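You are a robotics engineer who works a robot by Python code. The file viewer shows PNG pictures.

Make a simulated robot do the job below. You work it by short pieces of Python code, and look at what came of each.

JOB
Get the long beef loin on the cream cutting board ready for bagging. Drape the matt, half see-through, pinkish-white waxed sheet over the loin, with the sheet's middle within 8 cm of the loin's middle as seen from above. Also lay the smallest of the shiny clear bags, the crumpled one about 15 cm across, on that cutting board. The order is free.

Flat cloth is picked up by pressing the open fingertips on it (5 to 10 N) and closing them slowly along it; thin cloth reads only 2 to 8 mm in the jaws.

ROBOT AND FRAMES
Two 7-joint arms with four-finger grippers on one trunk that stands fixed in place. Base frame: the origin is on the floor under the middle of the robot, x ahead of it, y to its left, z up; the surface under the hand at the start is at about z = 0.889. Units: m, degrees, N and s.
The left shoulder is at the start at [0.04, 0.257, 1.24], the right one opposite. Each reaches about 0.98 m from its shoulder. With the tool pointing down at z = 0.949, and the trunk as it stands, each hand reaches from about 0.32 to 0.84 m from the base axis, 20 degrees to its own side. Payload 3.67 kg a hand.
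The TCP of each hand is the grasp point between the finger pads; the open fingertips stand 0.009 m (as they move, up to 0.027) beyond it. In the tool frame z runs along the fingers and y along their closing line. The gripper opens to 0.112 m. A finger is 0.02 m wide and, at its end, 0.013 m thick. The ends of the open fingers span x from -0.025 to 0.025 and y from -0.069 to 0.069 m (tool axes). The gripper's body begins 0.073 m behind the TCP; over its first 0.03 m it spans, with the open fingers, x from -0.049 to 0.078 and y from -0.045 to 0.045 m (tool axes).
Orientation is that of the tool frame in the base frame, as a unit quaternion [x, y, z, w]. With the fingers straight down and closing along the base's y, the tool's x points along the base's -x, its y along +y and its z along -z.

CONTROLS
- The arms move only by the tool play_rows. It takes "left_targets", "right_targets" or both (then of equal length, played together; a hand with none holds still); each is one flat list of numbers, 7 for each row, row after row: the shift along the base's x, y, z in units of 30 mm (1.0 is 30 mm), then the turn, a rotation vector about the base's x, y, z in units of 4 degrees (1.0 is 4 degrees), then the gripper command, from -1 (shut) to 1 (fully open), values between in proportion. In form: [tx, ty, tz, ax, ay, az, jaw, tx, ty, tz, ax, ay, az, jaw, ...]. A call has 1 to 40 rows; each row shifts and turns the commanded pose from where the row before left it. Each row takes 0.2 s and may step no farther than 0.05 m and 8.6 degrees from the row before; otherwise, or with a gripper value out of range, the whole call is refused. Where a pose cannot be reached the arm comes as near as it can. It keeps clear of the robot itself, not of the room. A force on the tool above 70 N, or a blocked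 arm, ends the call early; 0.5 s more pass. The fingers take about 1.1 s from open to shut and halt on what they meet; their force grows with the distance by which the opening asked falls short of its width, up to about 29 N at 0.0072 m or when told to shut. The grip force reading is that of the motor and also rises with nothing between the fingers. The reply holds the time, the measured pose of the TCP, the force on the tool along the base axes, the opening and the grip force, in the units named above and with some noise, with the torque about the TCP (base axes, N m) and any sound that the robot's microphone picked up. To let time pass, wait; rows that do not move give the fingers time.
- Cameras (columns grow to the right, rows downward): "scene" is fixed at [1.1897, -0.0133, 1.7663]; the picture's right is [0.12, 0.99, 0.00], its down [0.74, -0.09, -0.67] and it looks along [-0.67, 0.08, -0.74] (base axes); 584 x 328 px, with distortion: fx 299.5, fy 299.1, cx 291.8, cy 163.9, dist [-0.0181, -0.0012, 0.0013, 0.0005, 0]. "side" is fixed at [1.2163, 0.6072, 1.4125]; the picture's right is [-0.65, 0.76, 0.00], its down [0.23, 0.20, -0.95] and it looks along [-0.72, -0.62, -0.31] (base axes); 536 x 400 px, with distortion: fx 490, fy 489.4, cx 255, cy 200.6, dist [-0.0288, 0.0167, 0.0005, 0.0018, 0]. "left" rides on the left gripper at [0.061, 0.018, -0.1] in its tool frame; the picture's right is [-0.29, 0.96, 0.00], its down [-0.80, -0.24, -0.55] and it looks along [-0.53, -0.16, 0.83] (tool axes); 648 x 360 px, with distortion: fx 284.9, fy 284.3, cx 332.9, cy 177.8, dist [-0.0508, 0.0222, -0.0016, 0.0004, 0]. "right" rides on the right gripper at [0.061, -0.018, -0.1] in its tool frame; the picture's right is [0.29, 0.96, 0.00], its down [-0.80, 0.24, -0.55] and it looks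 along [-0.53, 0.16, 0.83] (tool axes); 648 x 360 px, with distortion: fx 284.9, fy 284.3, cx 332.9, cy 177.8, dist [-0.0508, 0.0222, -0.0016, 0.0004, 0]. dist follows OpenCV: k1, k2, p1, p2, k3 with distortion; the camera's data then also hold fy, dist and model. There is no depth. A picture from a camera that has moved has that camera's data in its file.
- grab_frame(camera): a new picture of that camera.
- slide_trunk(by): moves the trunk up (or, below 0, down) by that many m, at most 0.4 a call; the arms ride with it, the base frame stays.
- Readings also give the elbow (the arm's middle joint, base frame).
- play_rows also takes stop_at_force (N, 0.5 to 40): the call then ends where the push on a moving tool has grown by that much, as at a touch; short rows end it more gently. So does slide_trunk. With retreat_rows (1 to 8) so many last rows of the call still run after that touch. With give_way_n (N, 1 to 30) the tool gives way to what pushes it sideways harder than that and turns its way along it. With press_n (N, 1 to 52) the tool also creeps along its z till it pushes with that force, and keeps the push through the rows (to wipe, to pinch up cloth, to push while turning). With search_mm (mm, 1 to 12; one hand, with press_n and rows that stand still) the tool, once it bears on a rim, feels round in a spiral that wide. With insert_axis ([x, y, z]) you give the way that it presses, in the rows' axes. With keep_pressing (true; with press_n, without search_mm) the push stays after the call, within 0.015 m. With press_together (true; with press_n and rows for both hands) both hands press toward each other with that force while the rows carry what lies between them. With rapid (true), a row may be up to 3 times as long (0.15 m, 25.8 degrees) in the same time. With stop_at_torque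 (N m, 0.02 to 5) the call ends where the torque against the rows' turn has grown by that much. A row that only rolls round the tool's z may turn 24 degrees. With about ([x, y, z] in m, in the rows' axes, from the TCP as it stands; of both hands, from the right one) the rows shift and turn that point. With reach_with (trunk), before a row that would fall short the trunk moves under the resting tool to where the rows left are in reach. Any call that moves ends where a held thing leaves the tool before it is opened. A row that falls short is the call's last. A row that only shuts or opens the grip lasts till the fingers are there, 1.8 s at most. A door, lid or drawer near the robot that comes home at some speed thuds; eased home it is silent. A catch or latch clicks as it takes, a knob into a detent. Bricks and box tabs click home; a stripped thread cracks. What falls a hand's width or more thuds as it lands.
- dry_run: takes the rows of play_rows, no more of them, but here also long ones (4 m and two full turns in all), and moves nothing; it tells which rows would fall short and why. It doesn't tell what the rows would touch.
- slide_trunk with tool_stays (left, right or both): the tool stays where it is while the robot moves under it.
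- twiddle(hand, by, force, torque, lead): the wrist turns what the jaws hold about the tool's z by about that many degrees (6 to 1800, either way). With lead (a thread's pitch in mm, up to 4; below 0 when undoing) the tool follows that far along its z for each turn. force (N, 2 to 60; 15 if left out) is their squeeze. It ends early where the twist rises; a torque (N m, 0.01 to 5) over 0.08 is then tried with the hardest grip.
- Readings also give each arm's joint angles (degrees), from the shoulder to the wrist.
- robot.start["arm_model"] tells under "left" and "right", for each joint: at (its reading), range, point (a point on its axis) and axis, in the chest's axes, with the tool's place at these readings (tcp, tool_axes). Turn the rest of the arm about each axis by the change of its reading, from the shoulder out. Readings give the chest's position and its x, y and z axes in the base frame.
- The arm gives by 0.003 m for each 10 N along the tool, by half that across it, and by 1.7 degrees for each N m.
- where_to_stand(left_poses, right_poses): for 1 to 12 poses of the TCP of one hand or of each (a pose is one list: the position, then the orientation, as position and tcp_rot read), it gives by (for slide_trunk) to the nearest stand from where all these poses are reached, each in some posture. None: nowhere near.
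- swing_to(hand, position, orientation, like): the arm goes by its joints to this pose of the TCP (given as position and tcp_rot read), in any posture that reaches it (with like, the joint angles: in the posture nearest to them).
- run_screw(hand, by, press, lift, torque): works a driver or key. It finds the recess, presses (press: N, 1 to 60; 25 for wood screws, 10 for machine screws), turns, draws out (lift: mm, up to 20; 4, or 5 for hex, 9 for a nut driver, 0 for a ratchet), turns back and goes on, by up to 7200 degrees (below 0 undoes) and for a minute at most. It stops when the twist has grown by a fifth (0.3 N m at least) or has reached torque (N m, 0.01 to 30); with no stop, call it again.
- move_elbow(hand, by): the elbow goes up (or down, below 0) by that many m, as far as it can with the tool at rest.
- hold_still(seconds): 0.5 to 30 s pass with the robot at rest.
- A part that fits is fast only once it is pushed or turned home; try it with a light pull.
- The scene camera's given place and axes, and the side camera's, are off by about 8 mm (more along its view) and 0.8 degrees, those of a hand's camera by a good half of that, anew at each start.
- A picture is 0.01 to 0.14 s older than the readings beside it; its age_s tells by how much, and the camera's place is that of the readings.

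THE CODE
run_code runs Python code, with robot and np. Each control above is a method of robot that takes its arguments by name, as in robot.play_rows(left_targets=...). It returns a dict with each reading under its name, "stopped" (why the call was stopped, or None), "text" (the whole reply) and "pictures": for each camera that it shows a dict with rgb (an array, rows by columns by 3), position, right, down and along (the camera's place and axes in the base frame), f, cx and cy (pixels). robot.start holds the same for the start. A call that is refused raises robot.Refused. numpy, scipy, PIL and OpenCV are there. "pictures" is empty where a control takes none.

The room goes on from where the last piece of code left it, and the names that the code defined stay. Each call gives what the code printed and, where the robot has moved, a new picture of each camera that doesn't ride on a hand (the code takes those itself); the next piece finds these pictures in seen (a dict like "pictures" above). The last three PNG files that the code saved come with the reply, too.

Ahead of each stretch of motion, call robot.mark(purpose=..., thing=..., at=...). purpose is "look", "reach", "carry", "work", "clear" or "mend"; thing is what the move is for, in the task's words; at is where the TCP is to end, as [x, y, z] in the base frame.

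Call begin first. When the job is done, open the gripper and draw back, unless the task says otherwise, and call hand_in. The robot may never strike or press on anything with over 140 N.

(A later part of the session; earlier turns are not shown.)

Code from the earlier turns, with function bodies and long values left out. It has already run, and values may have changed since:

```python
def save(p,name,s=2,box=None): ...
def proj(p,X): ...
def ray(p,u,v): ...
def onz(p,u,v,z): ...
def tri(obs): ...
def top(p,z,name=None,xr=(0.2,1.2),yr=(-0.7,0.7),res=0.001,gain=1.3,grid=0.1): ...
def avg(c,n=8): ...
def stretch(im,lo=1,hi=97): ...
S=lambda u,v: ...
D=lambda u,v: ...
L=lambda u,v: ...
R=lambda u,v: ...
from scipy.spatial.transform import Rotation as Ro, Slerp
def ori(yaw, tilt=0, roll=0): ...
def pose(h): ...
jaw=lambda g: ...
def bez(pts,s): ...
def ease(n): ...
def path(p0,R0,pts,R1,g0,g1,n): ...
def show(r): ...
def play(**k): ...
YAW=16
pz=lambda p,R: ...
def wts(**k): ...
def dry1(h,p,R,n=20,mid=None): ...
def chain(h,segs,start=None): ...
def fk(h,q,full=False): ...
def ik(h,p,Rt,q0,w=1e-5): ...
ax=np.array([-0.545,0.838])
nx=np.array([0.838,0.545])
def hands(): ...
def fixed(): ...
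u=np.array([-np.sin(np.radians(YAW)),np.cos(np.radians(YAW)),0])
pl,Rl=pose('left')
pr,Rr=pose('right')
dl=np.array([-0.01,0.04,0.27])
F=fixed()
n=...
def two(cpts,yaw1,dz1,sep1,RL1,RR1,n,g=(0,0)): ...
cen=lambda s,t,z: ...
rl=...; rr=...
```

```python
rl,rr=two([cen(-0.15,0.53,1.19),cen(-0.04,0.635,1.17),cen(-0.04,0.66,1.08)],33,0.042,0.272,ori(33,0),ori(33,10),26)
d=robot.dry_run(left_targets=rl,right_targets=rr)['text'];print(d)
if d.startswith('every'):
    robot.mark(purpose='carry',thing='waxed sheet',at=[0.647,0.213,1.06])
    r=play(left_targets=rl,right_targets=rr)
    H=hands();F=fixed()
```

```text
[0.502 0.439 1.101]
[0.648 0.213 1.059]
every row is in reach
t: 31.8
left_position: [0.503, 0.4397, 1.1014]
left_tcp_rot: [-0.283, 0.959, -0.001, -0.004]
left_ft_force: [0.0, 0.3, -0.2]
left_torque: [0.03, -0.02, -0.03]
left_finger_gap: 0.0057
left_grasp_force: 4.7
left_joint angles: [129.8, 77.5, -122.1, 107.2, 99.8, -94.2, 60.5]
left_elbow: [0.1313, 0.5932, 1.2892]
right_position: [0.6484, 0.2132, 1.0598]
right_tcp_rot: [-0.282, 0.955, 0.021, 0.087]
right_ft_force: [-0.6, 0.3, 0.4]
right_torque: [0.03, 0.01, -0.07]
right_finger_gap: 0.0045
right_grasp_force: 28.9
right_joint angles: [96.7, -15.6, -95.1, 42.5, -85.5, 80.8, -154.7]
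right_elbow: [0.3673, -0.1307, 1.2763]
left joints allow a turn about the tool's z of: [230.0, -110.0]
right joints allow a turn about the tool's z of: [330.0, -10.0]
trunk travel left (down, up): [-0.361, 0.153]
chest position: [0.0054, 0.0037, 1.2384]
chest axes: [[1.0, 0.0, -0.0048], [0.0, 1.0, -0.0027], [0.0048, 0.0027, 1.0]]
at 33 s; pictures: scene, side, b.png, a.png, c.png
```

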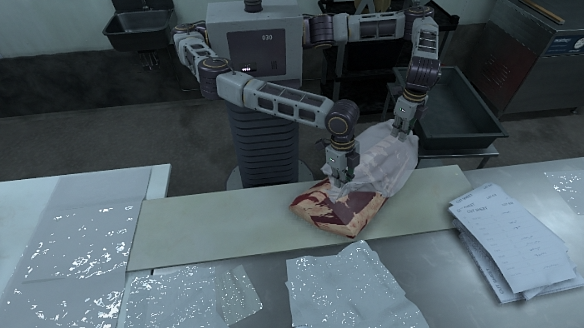

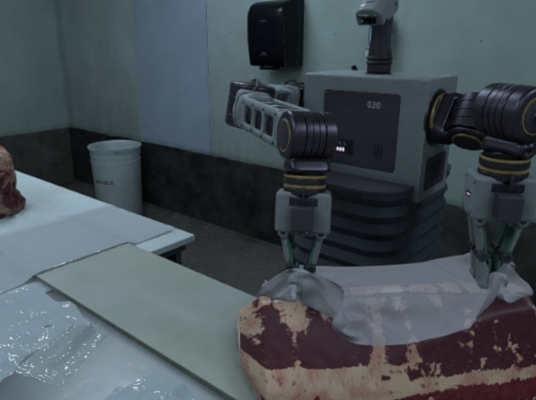

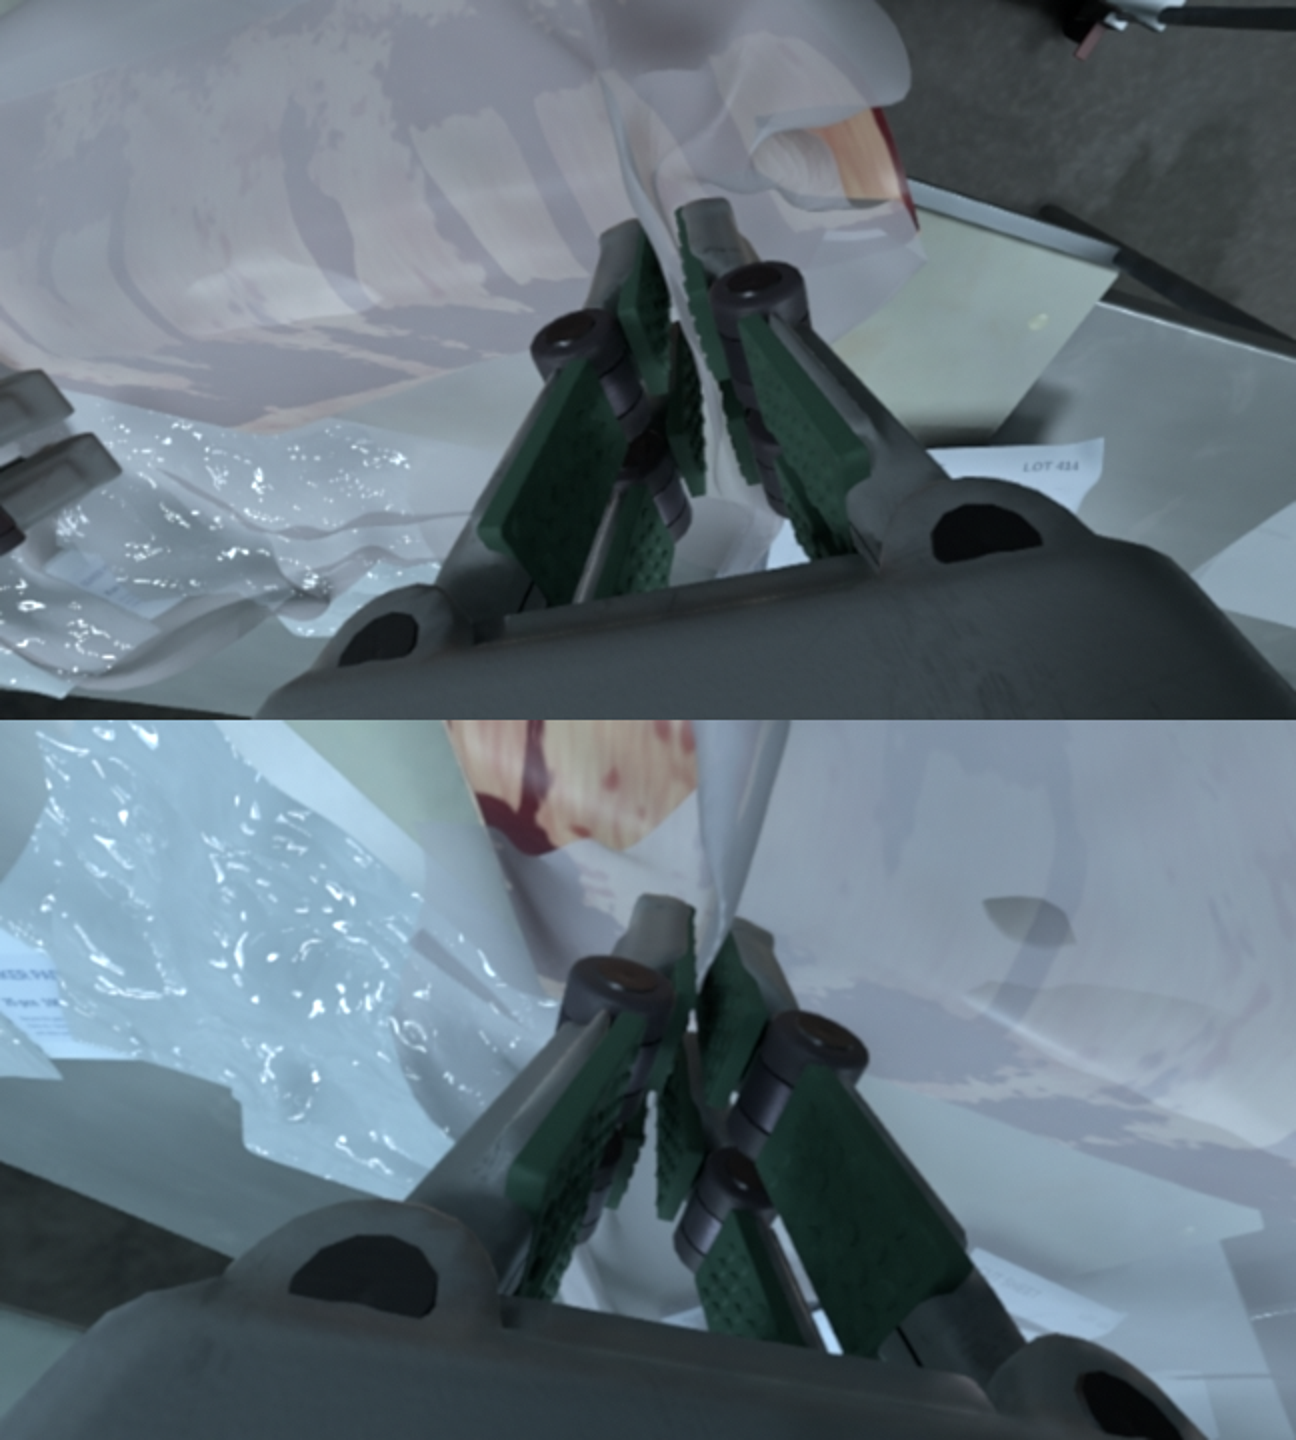

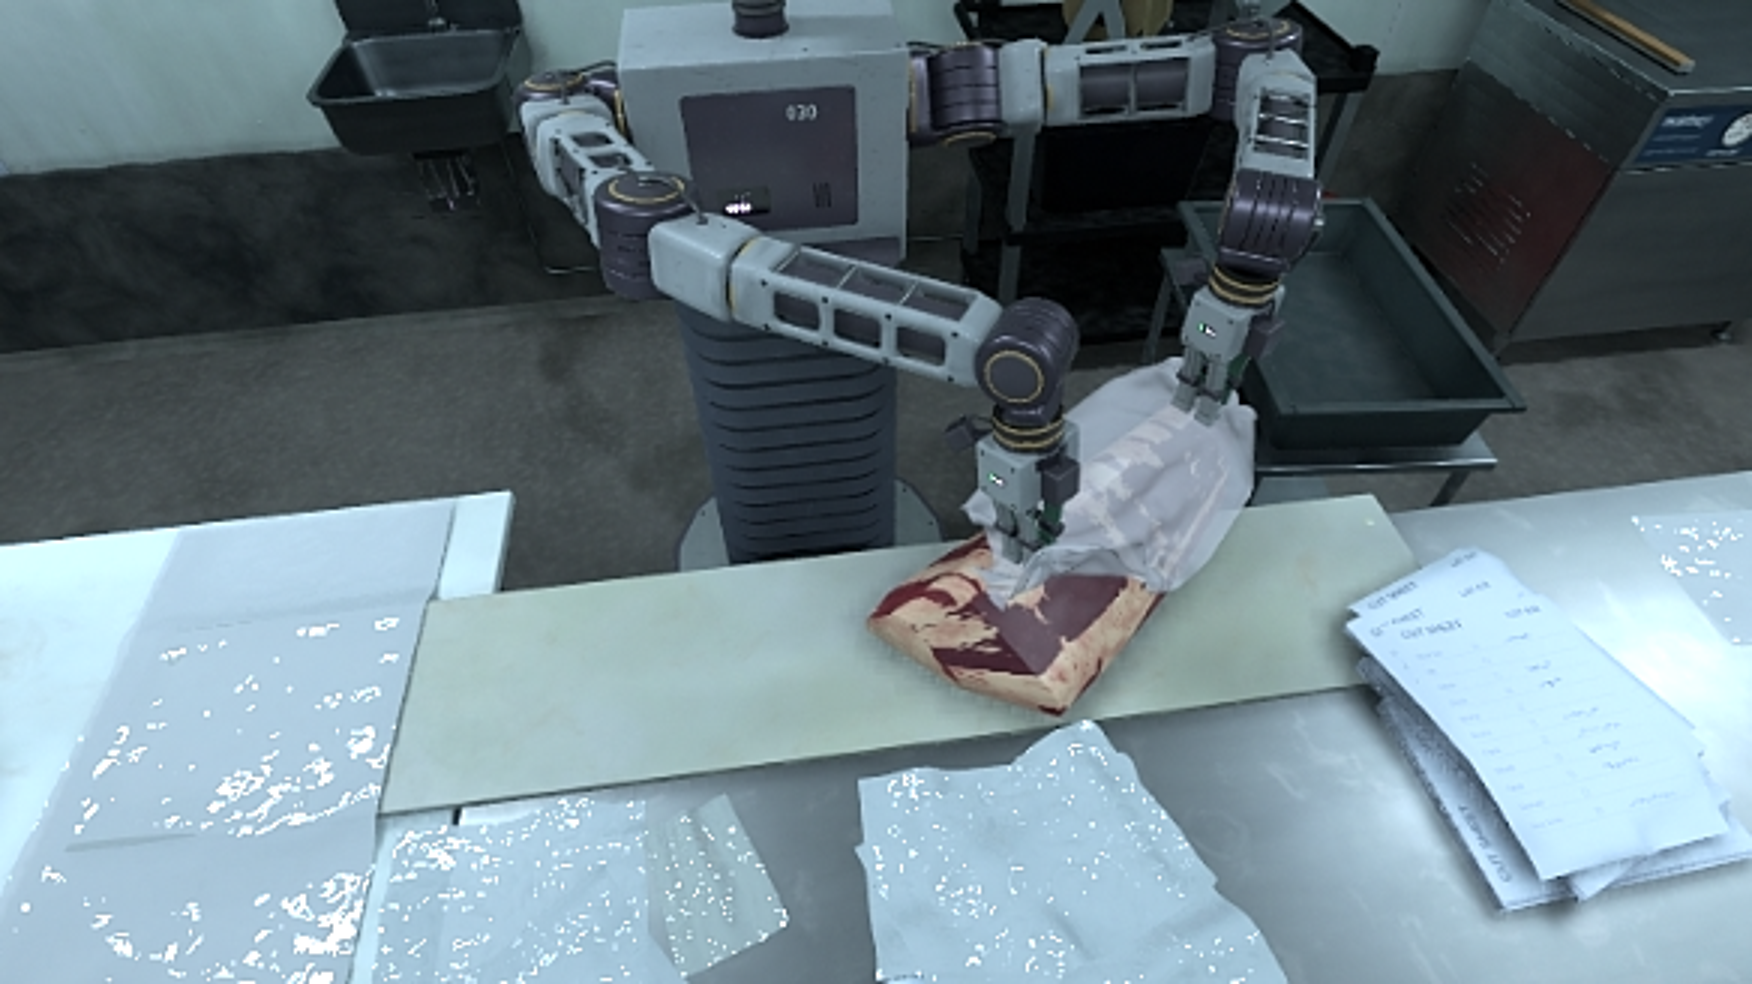

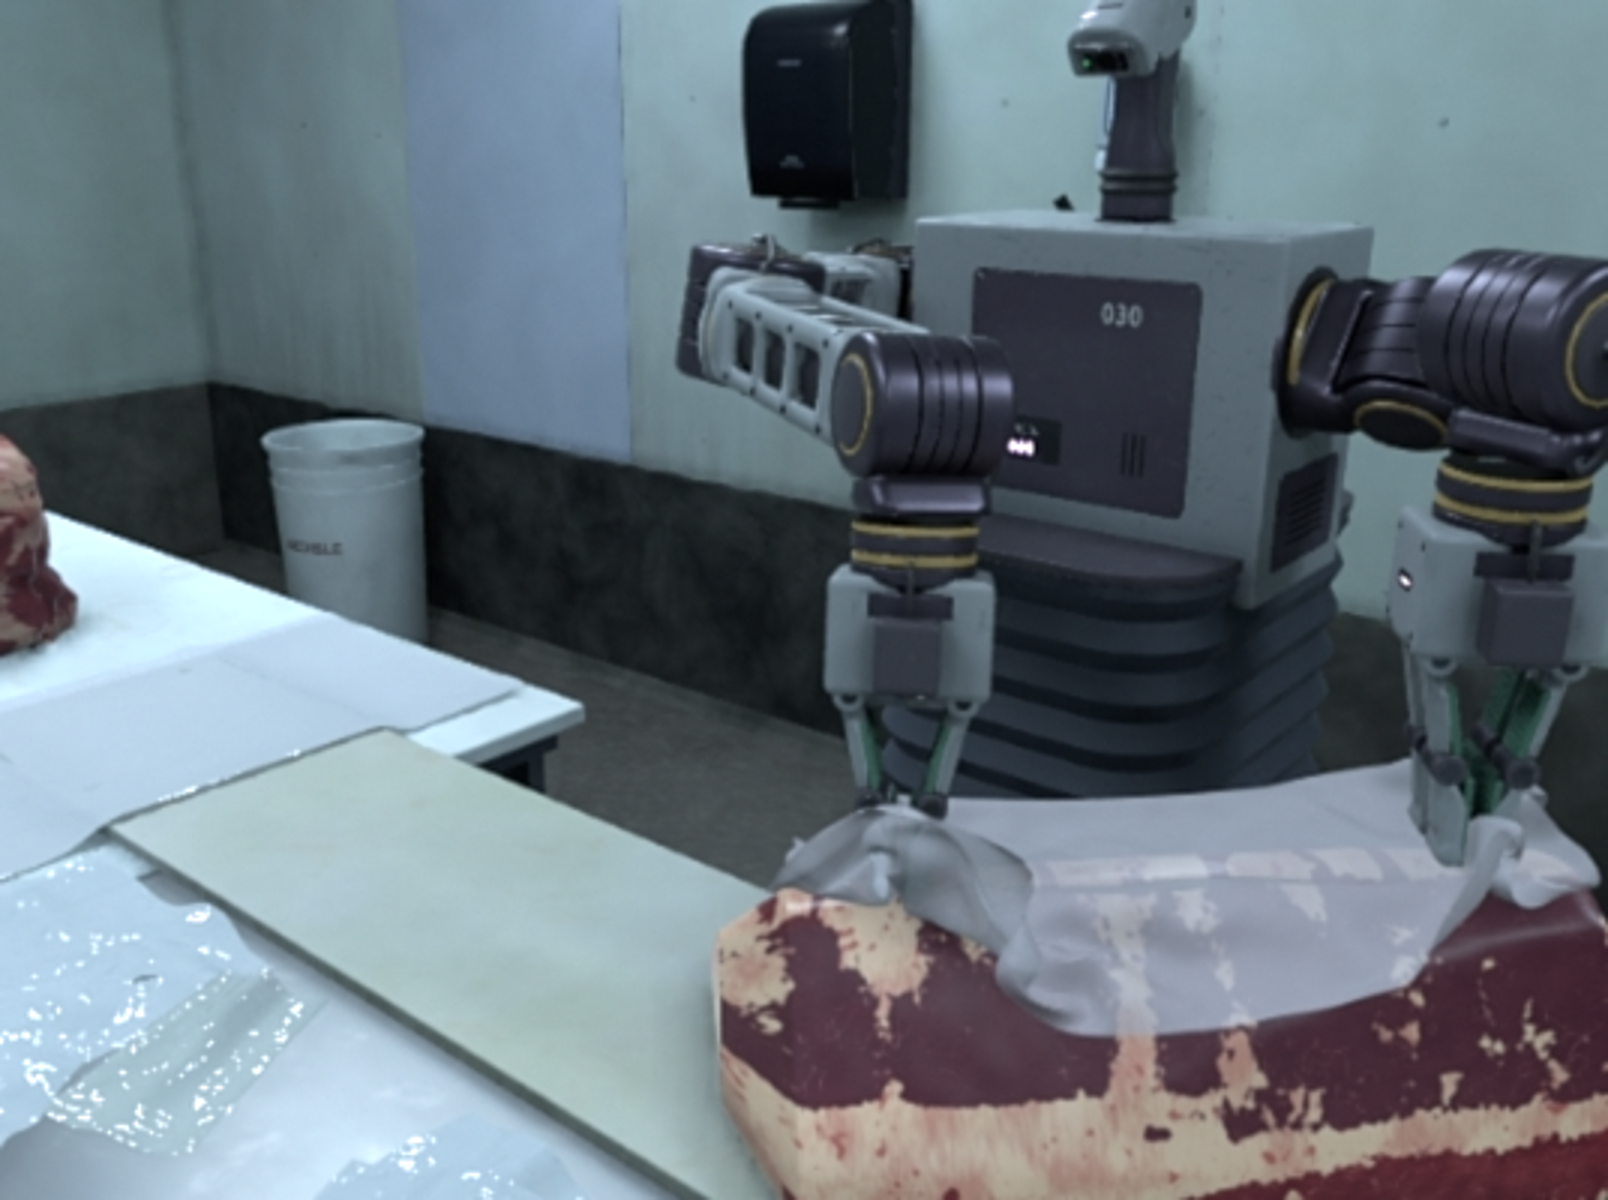

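```python
pl,Rl=pose('left');pr,Rr=pose('right');a3=np.array([*ax,0])
rl=path(pl,Rl,[pl+a3*0.034+[0,0,-0.006]],Rl,0,0.075,10)
rr=path(pr,Rr,[pr-a3*0.034+[0,0,-0.006]],Rr,0,0.075,10)
d=robot.dry_run(left_targets=rl,right_targets=rr)['text'];print(d)
if d.startswith('every'):
    robot.mark(purpose='clear',thing='waxed sheet',at=[float(x) for x in pr-a3*0.034+[0,0,-0.006]])
    r=play(left_targets=rl,right_targets=rr)
    H=hands();F=fixed()
```

```text
every row is in reach
t: 36.4
left_position: [0.4823, 0.4676, 1.0953]
left_tcp_rot: [-0.286, 0.958, 0.001, -0.003]
left_ft_force: [0.4, 0.6, 0.1]
left_torque: [0.02, -0.02, 0.0]
left_finger_gap: 0.0754
left_grasp_force: 0.0
left_joint angles: [130.0, 83.1, -121.3, 108.9, 96.8, -96.7, 58.2]
left_elbow: [0.1012, 0.6, 1.2729]
right_position: [0.6657, 0.1838, 1.0539]
right_tcp_rot: [-0.285, 0.955, 0.022, 0.084]
right_ft_force: [0.2, -0.3, 0.4]
right_torque: [0.02, 0.02, -0.03]
right_finger_gap: 0.0749
right_grasp_force: 0.0
right_joint angles: [96.1, -12.1, -95.2, 43.8, -85.4, 80.6, -157.2]
right_elbow: [0.3762, -0.1508, 1.2733]
left joints allow a turn about the tool's z of: [230.0, -110.0]
right joints allow a turn about the tool's z of: [330.0, -10.0]
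trunk travel left (down, up): [-0.361, 0.153]
chest position: [0.0051, 0.0039, 1.2384]
chest axes: [[1.0, 0.0, -0.0046], [0.0, 1.0, -0.0028], [0.0046, 0.0028, 1.0]]
at 37 s; pictures: scene, side, b.png, a.png, c.png
```

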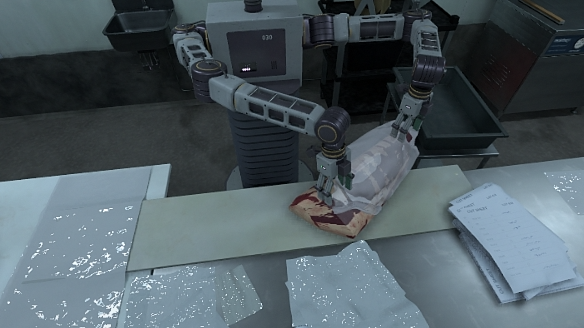

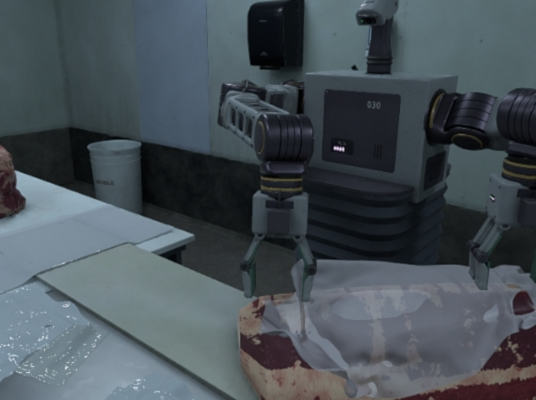

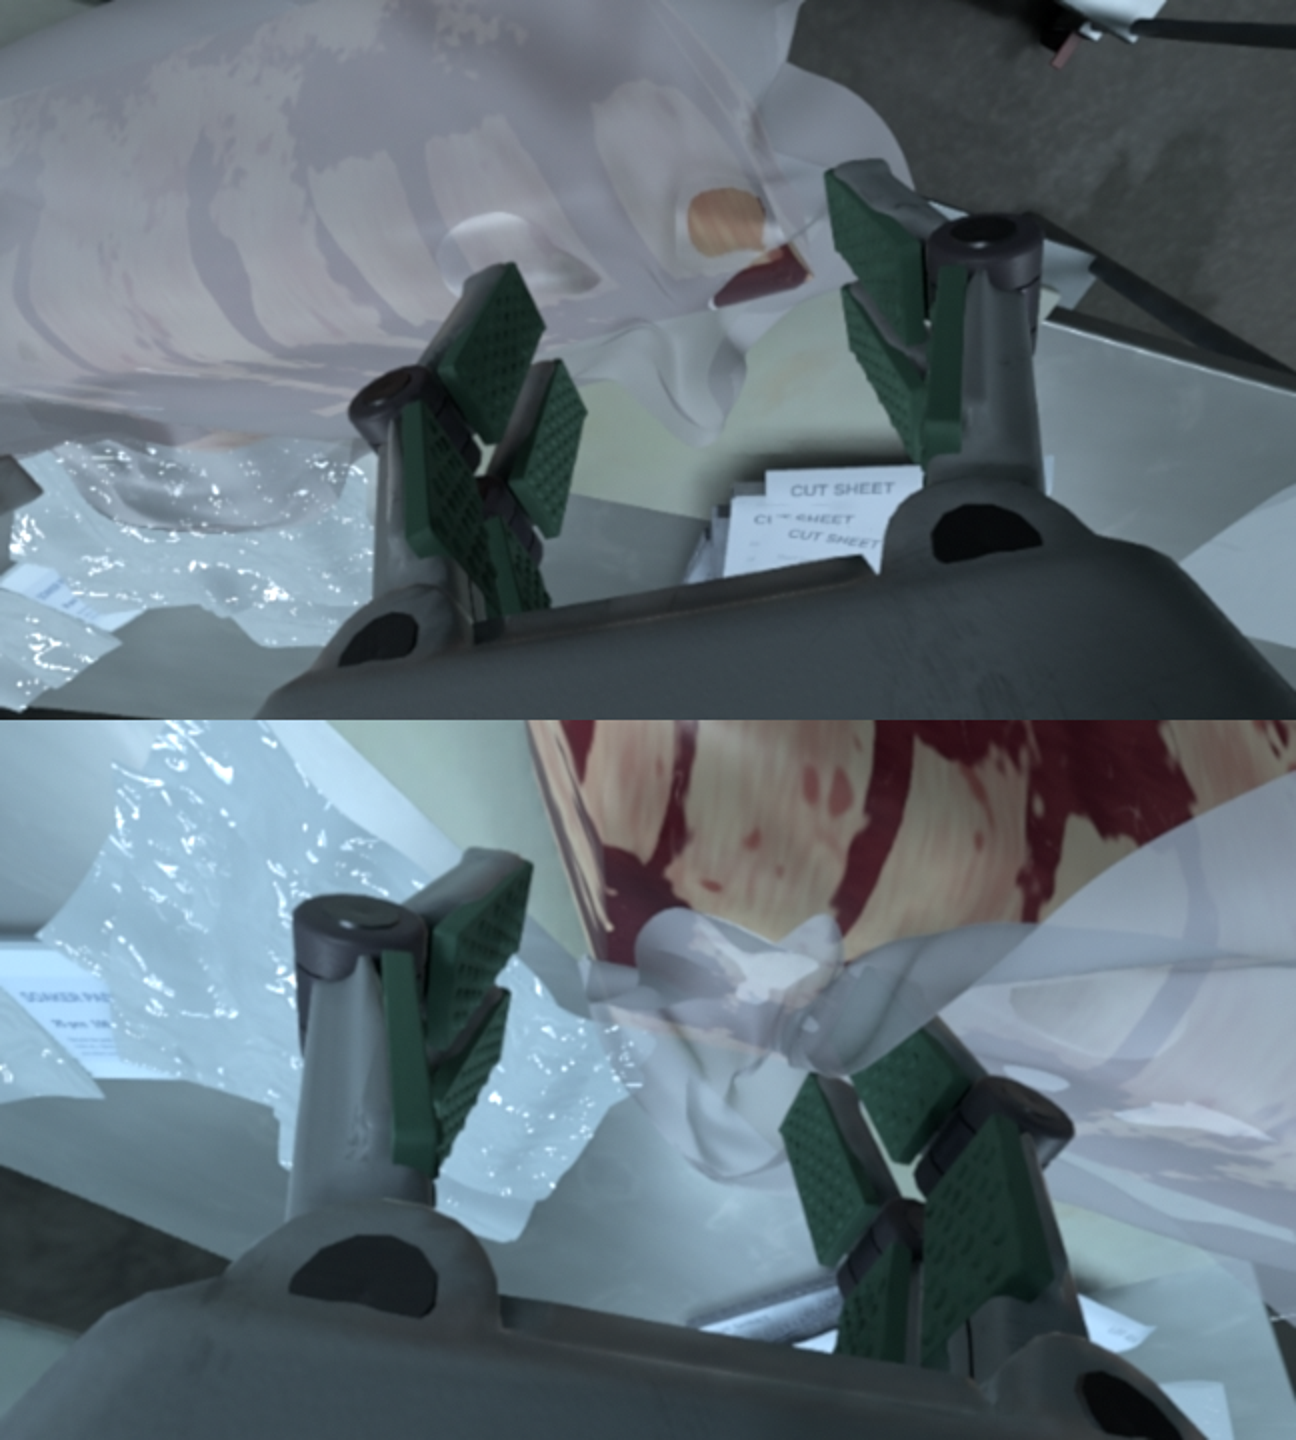

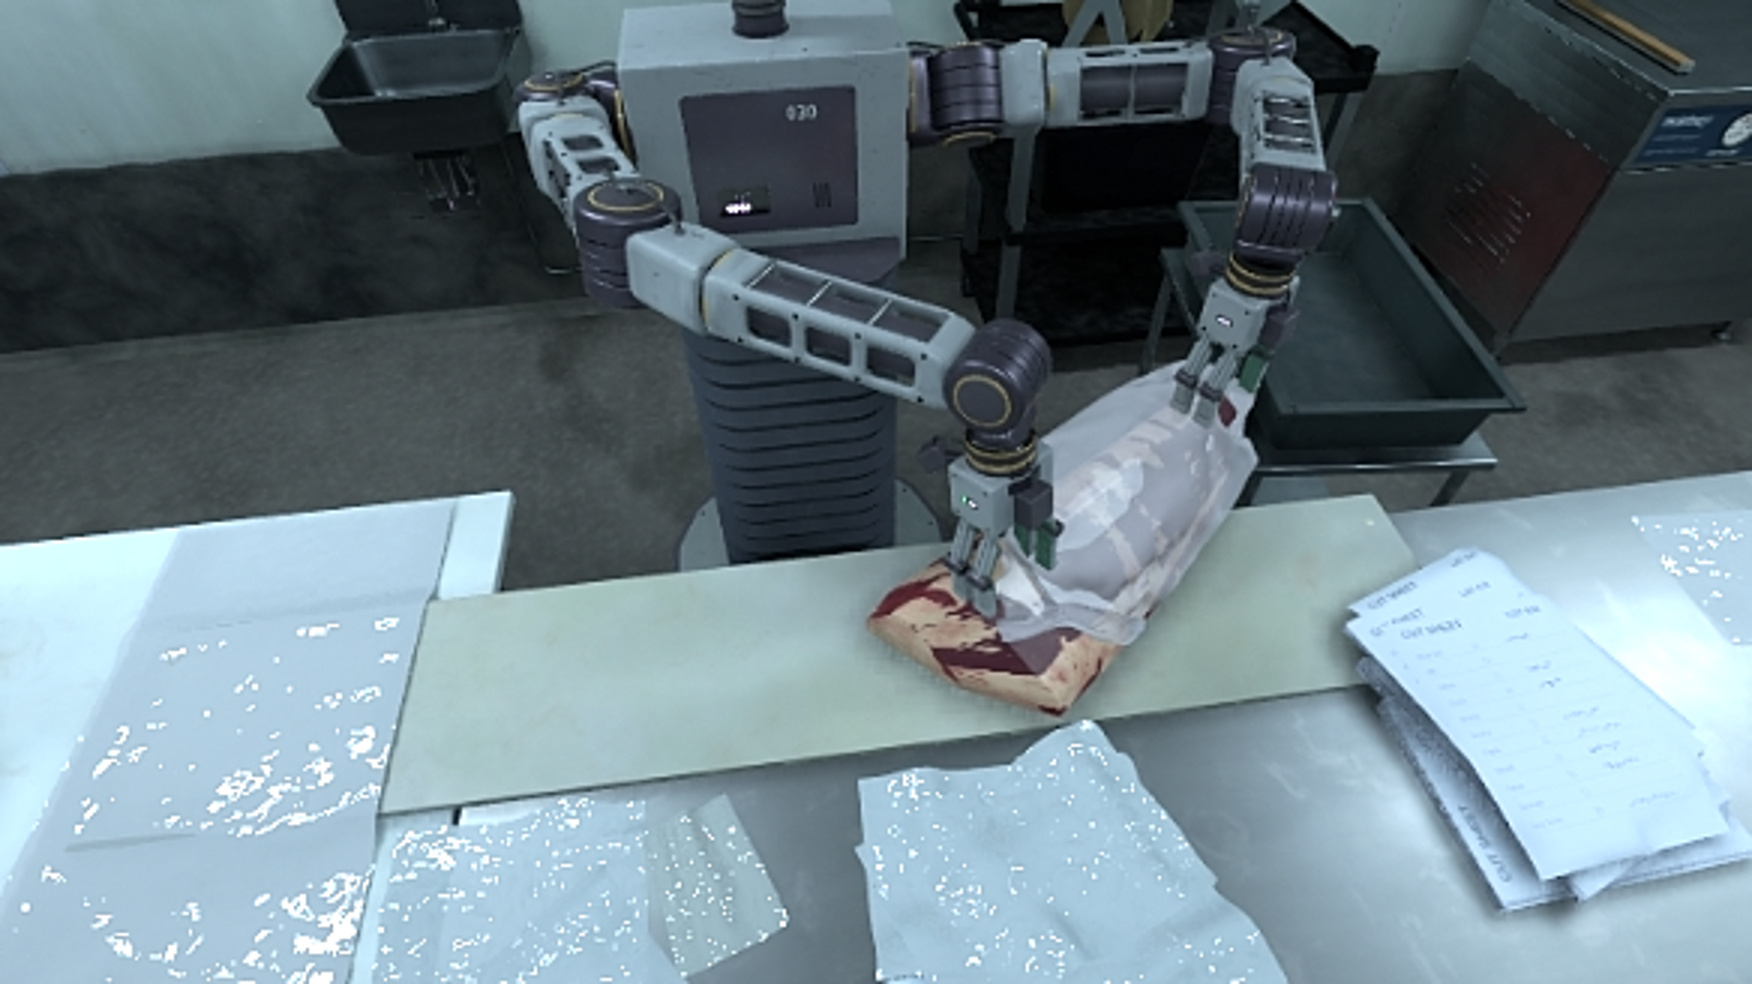

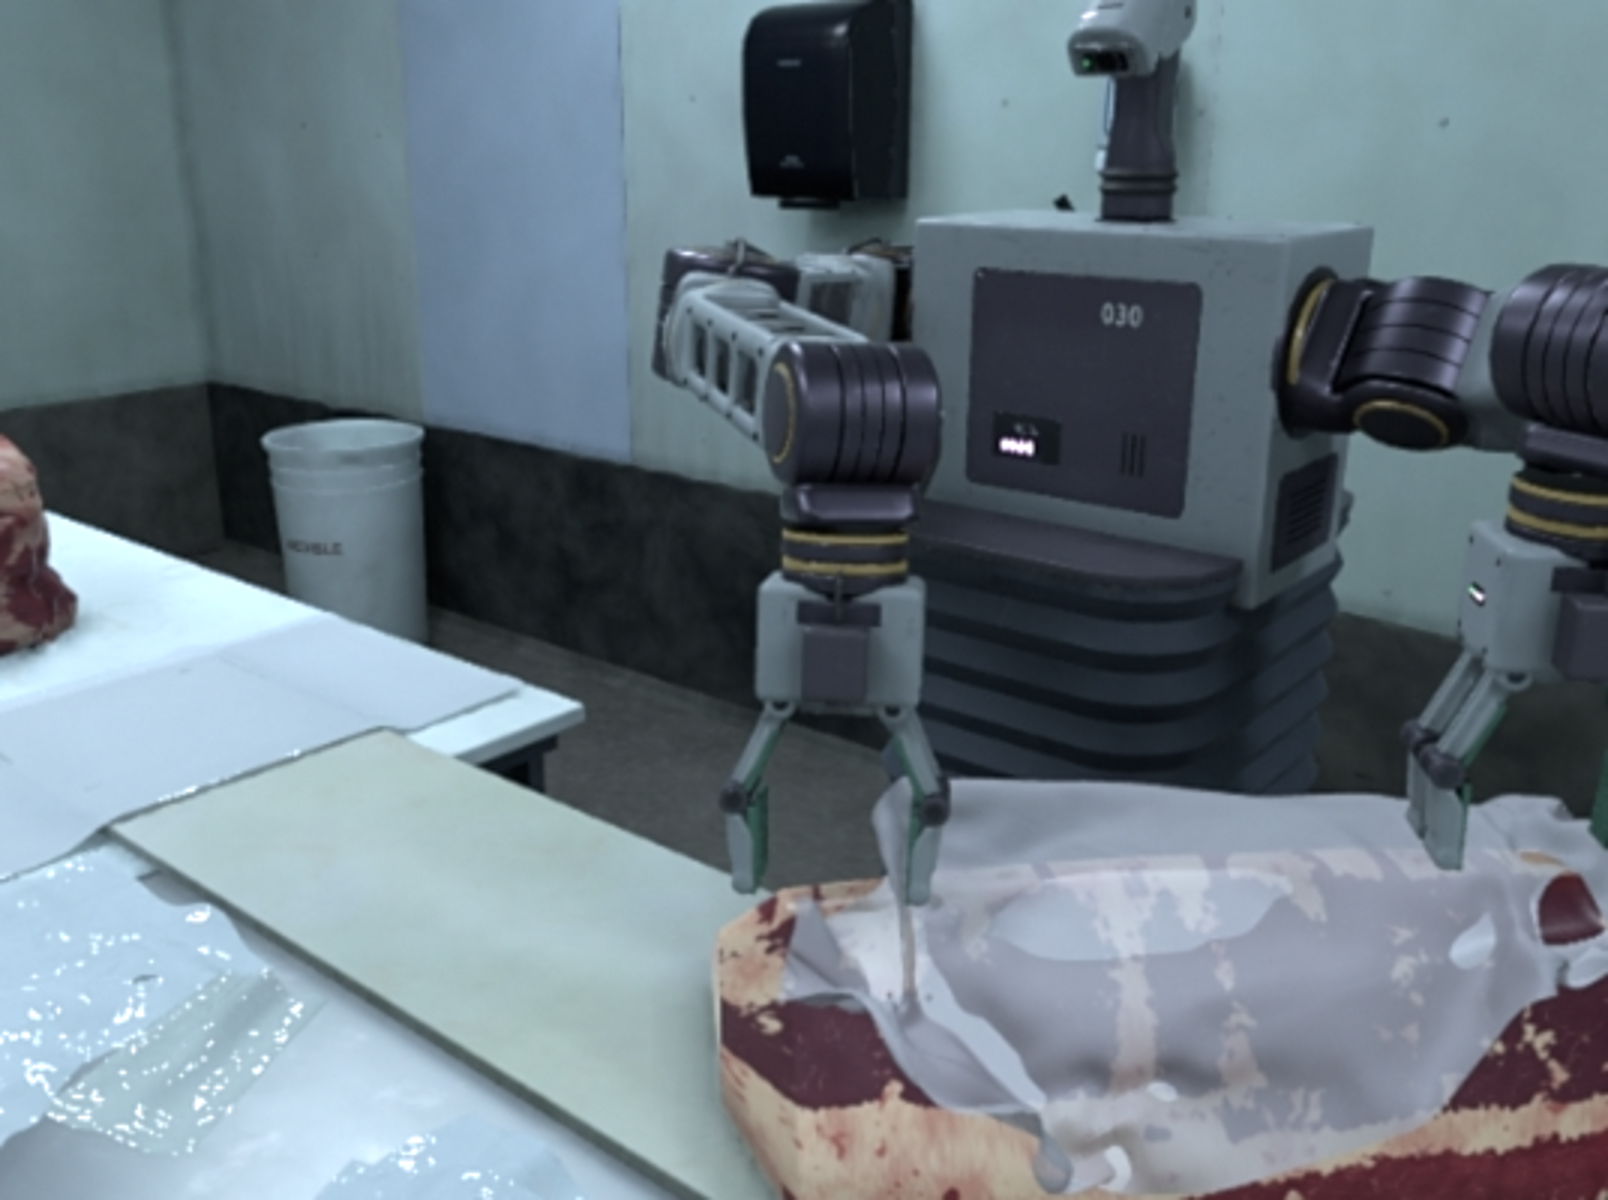

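```python
pl,Rl=pose('left');pr,Rr=pose('right')
rl=path(pl,Rl,[pl+[0,0,0.08],pl+[-0.02,0.0,0.17]],Rl,0.075,0.075,9)
e=pr+[0.012,-0.02,0.10]
rr=path(pr,Rr,[pr+[0.005,0.004,0.08],e],ori(30,13),0.075,0.075,9)
d=robot.dry_run(left_targets=rl,right_targets=rr)['text'];print(d)
if d.startswith('every'):
    robot.mark(purpose='clear',thing='waxed sheet',at=[float(x) for x in e])
    r=play(left_targets=rl,right_targets=rr)
    H=hands();F=fixed()
```

```text
every row is in reach
t: 39.3
left_position: [0.4657, 0.4687, 1.2634]
left_tcp_rot: [-0.286, 0.958, 0.0, -0.002]
left_ft_force: [0.5, -0.3, 0.6]
left_torque: [0.01, -0.02, 0.0]
left_finger_gap: 0.0754
left_grasp_force: 0.0
left_joint angles: [140.9, 76.7, -112.8, 100.9, 106.5, -114.2, 58.7]
left_elbow: [0.1174, 0.5901, 1.3163]
right_position: [0.6783, 0.1639, 1.1542]
right_tcp_rot: [-0.259, 0.959, 0.03, 0.109]
right_ft_force: [0.7, 0.2, -0.4]
right_torque: [0.0, 0.01, -0.01]
right_finger_gap: 0.0749
right_grasp_force: 0.0
right_joint angles: [103.5, -9.3, -91.3, 44.4, -83.6, 84.9, -155.9]
right_elbow: [0.3727, -0.168, 1.3168]
left joints allow a turn about the tool's z of: [230.0, -110.0]
right joints allow a turn about the tool's z of: [330.0, -10.0]
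trunk travel left (down, up): [-0.361, 0.153]
chest position: [0.005, 0.0031, 1.2397]
chest axes: [[1.0, 0.0, -0.0047], [0.0, 1.0, -0.0027], [0.0047, 0.0027, 1.0]]
at 40 s; pictures: scene, side, b.png, a.png, c.png
```

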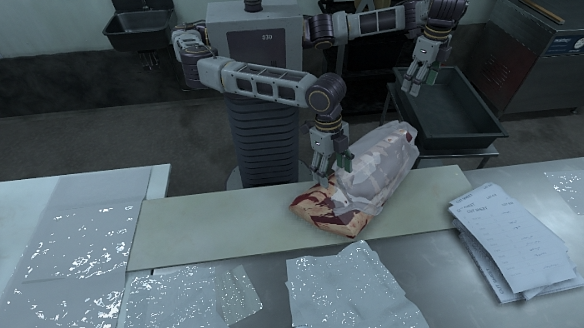

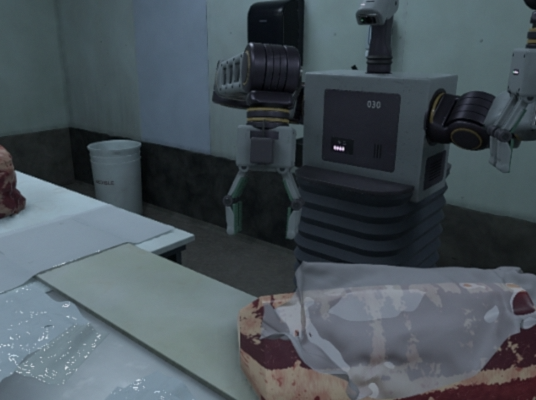

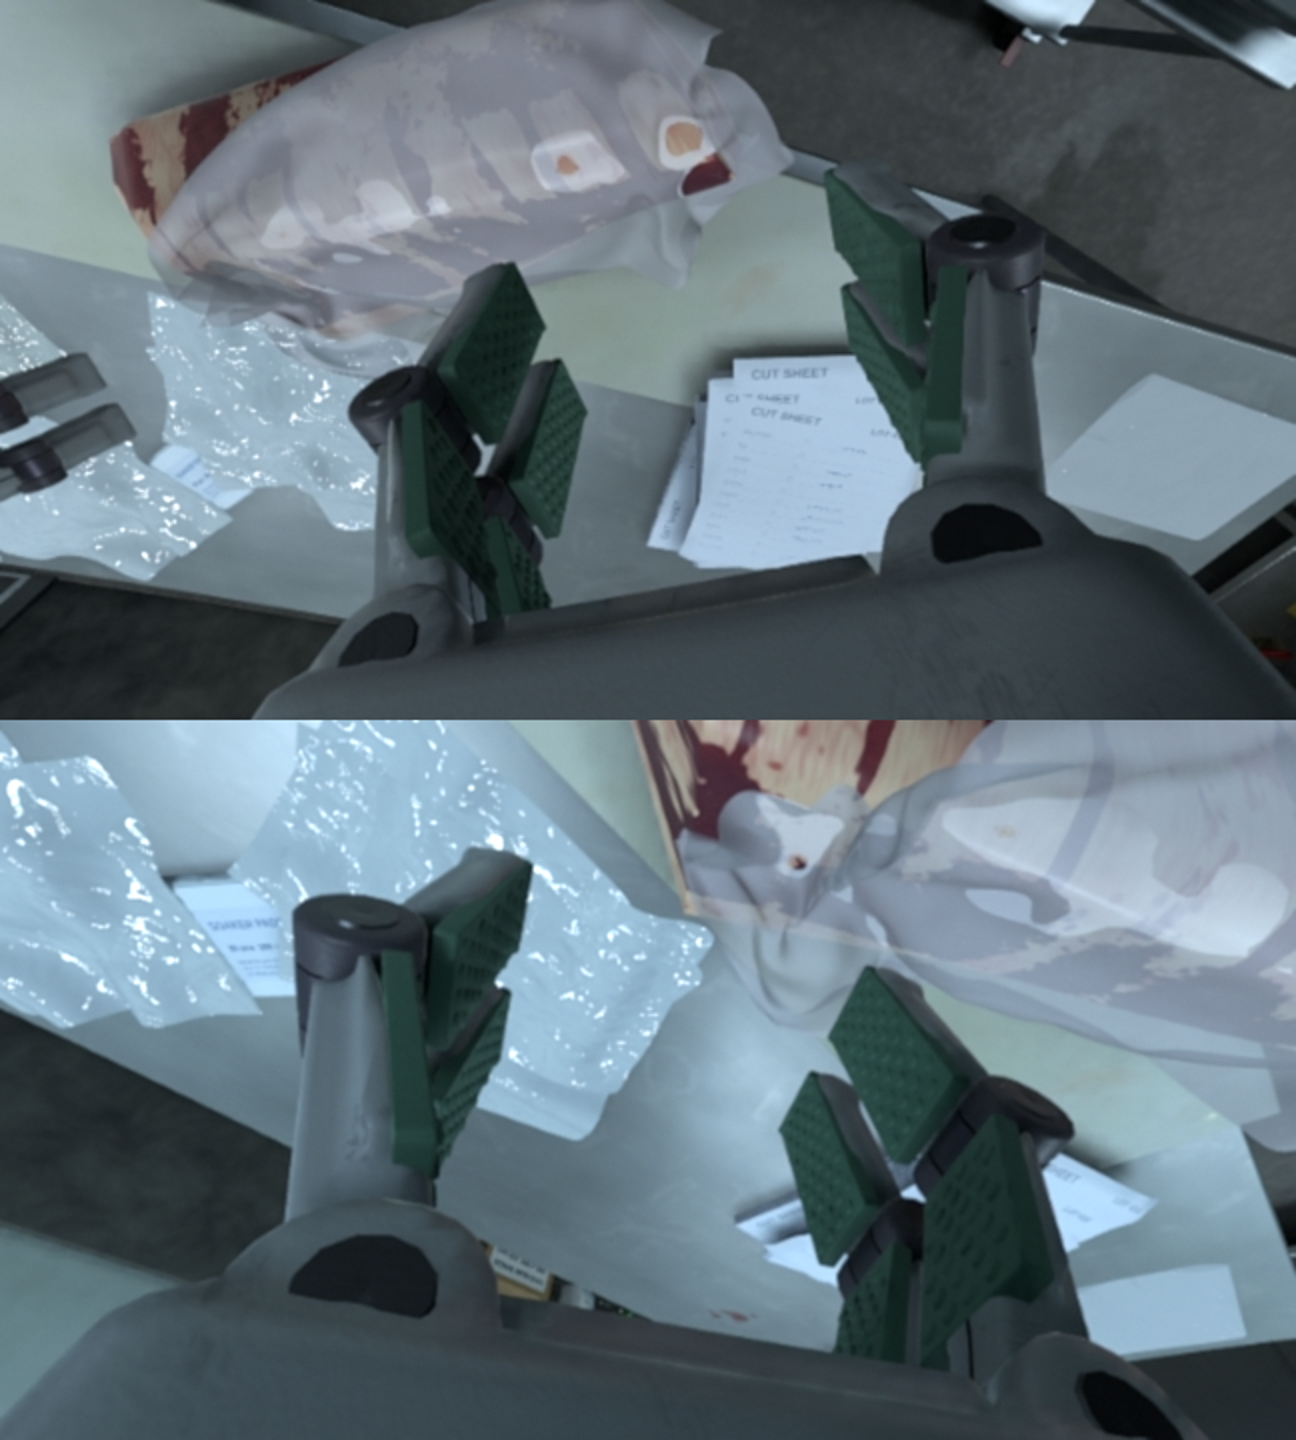

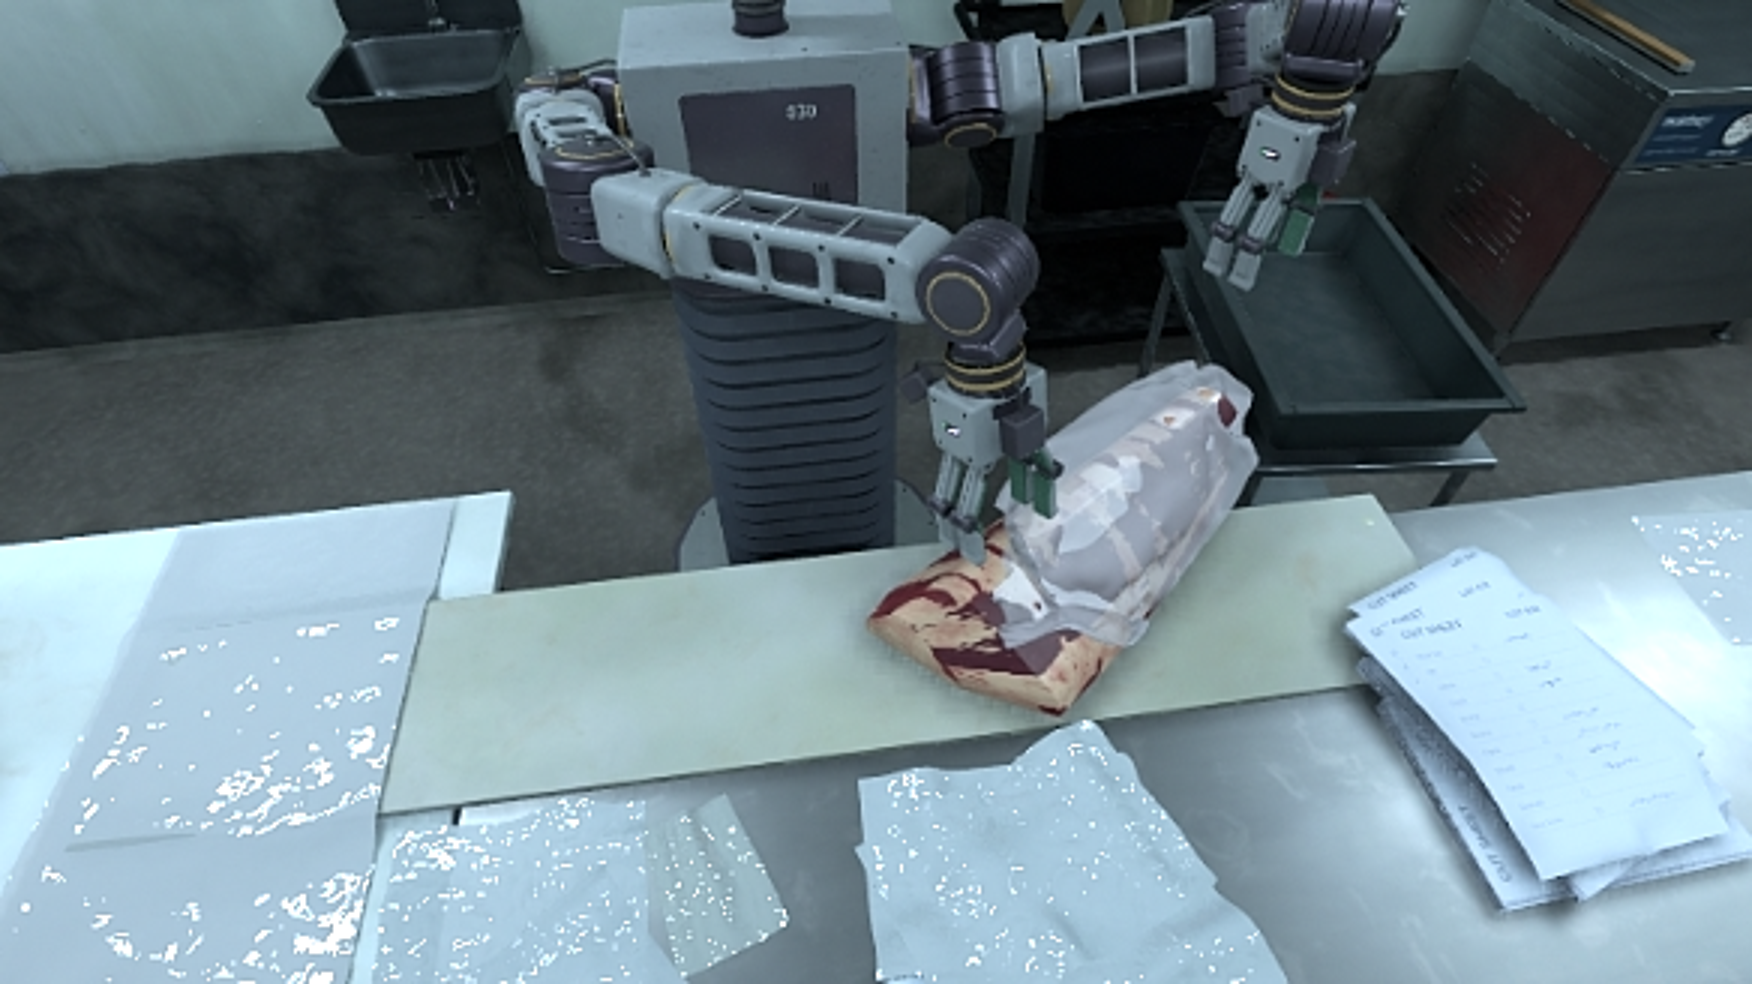

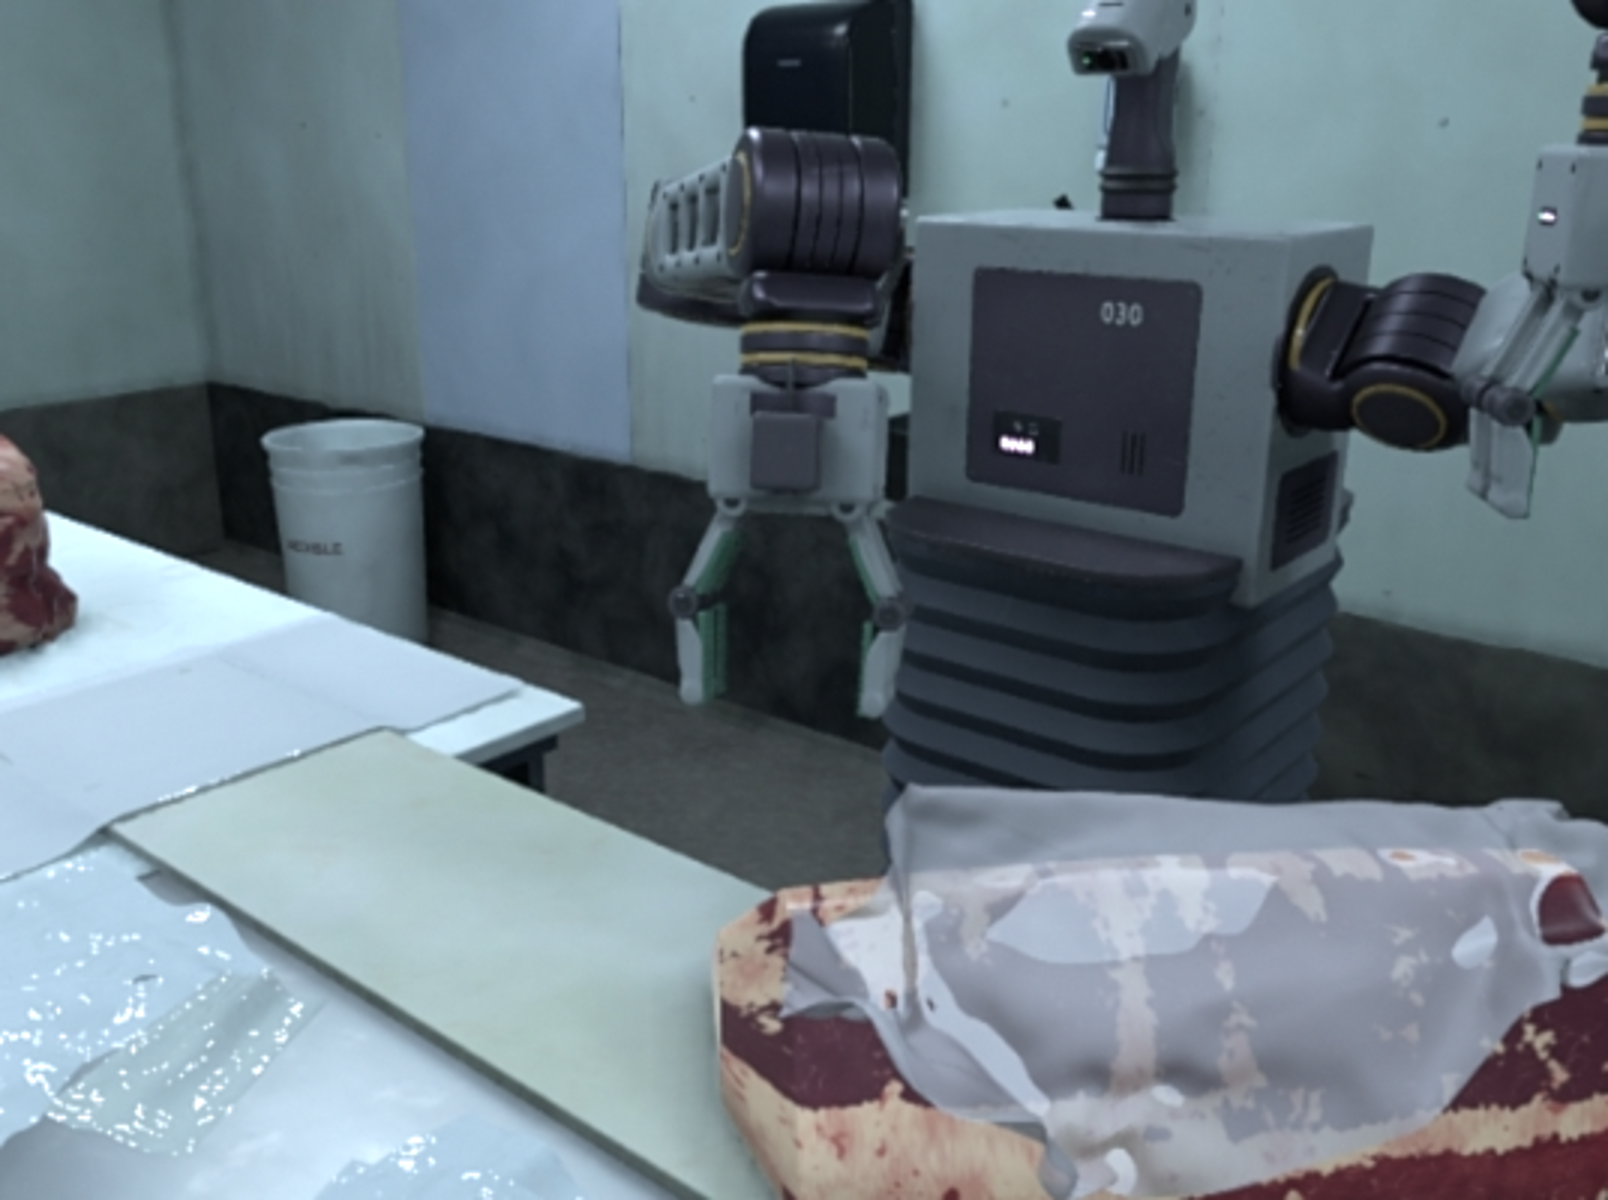

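```python
F_after=F;H_after=H
pr,Rr=pose('right')
for x in [0.835,0.845,0.855]:
  for t in [18,21,24,27]:
    G=np.array([x,-0.137+(x-0.865)*0.34,0.908]);Rg=ori(18,t);zt=Rg.apply([0,0,1])
    rr=chain('right',[([[0.74,-0.08,1.15],G-zt*0.1],Rg,.075,.06,14),([G],Rg,.06,.06,6)])
    print(x,t,robot.dry_run(right_targets=rr)['text'][:150])
```

```text
0.835 18 right hand would fall short: row 19, 20 (row 19: joint 7 at its end (1 is at the shoulder); short by 0.007 m and 0.0 degrees; another posture of the a
0.835 21 every row is in reach
0.835 24 every row is in reach
0.835 27 every row is in reach
0.845 18 right hand would fall short: row 18, 19, 20 (row 18: joint 7 at its end (1 is at the shoulder); short by 0.017 m and 0.0 degrees; another posture of t
0.845 21 right hand would fall short: row 19, 20 (row 19: joint 7 at its end (1 is at the shoulder); short by 0.005 m and 0.0 degrees; another posture of the a
0.845 24 every row is in reach
0.845 27 every row is in reach
0.855 18 right hand would fall short: row 17, 18, 19, 20 (row 17: joint 7 at its end (1 is at the shoulder); short by 0.021 m and 0.0 degrees; the last pose is
0.855 21 right hand would fall short: row 18, 19, 20 (row 18: joint 7 at its end (1 is at the shoulder); short by 0.01 m and 0.0 degrees; another posture of th
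0.855 24 right hand would fall short: row 20 (row 20: joint 7 at its end (1 is at the shoulder); short by 0.008 m and 0.0 degrees; another posture of the arm r
0.855 27 every row is in reach
at 40 s; pictures: scene, side
```

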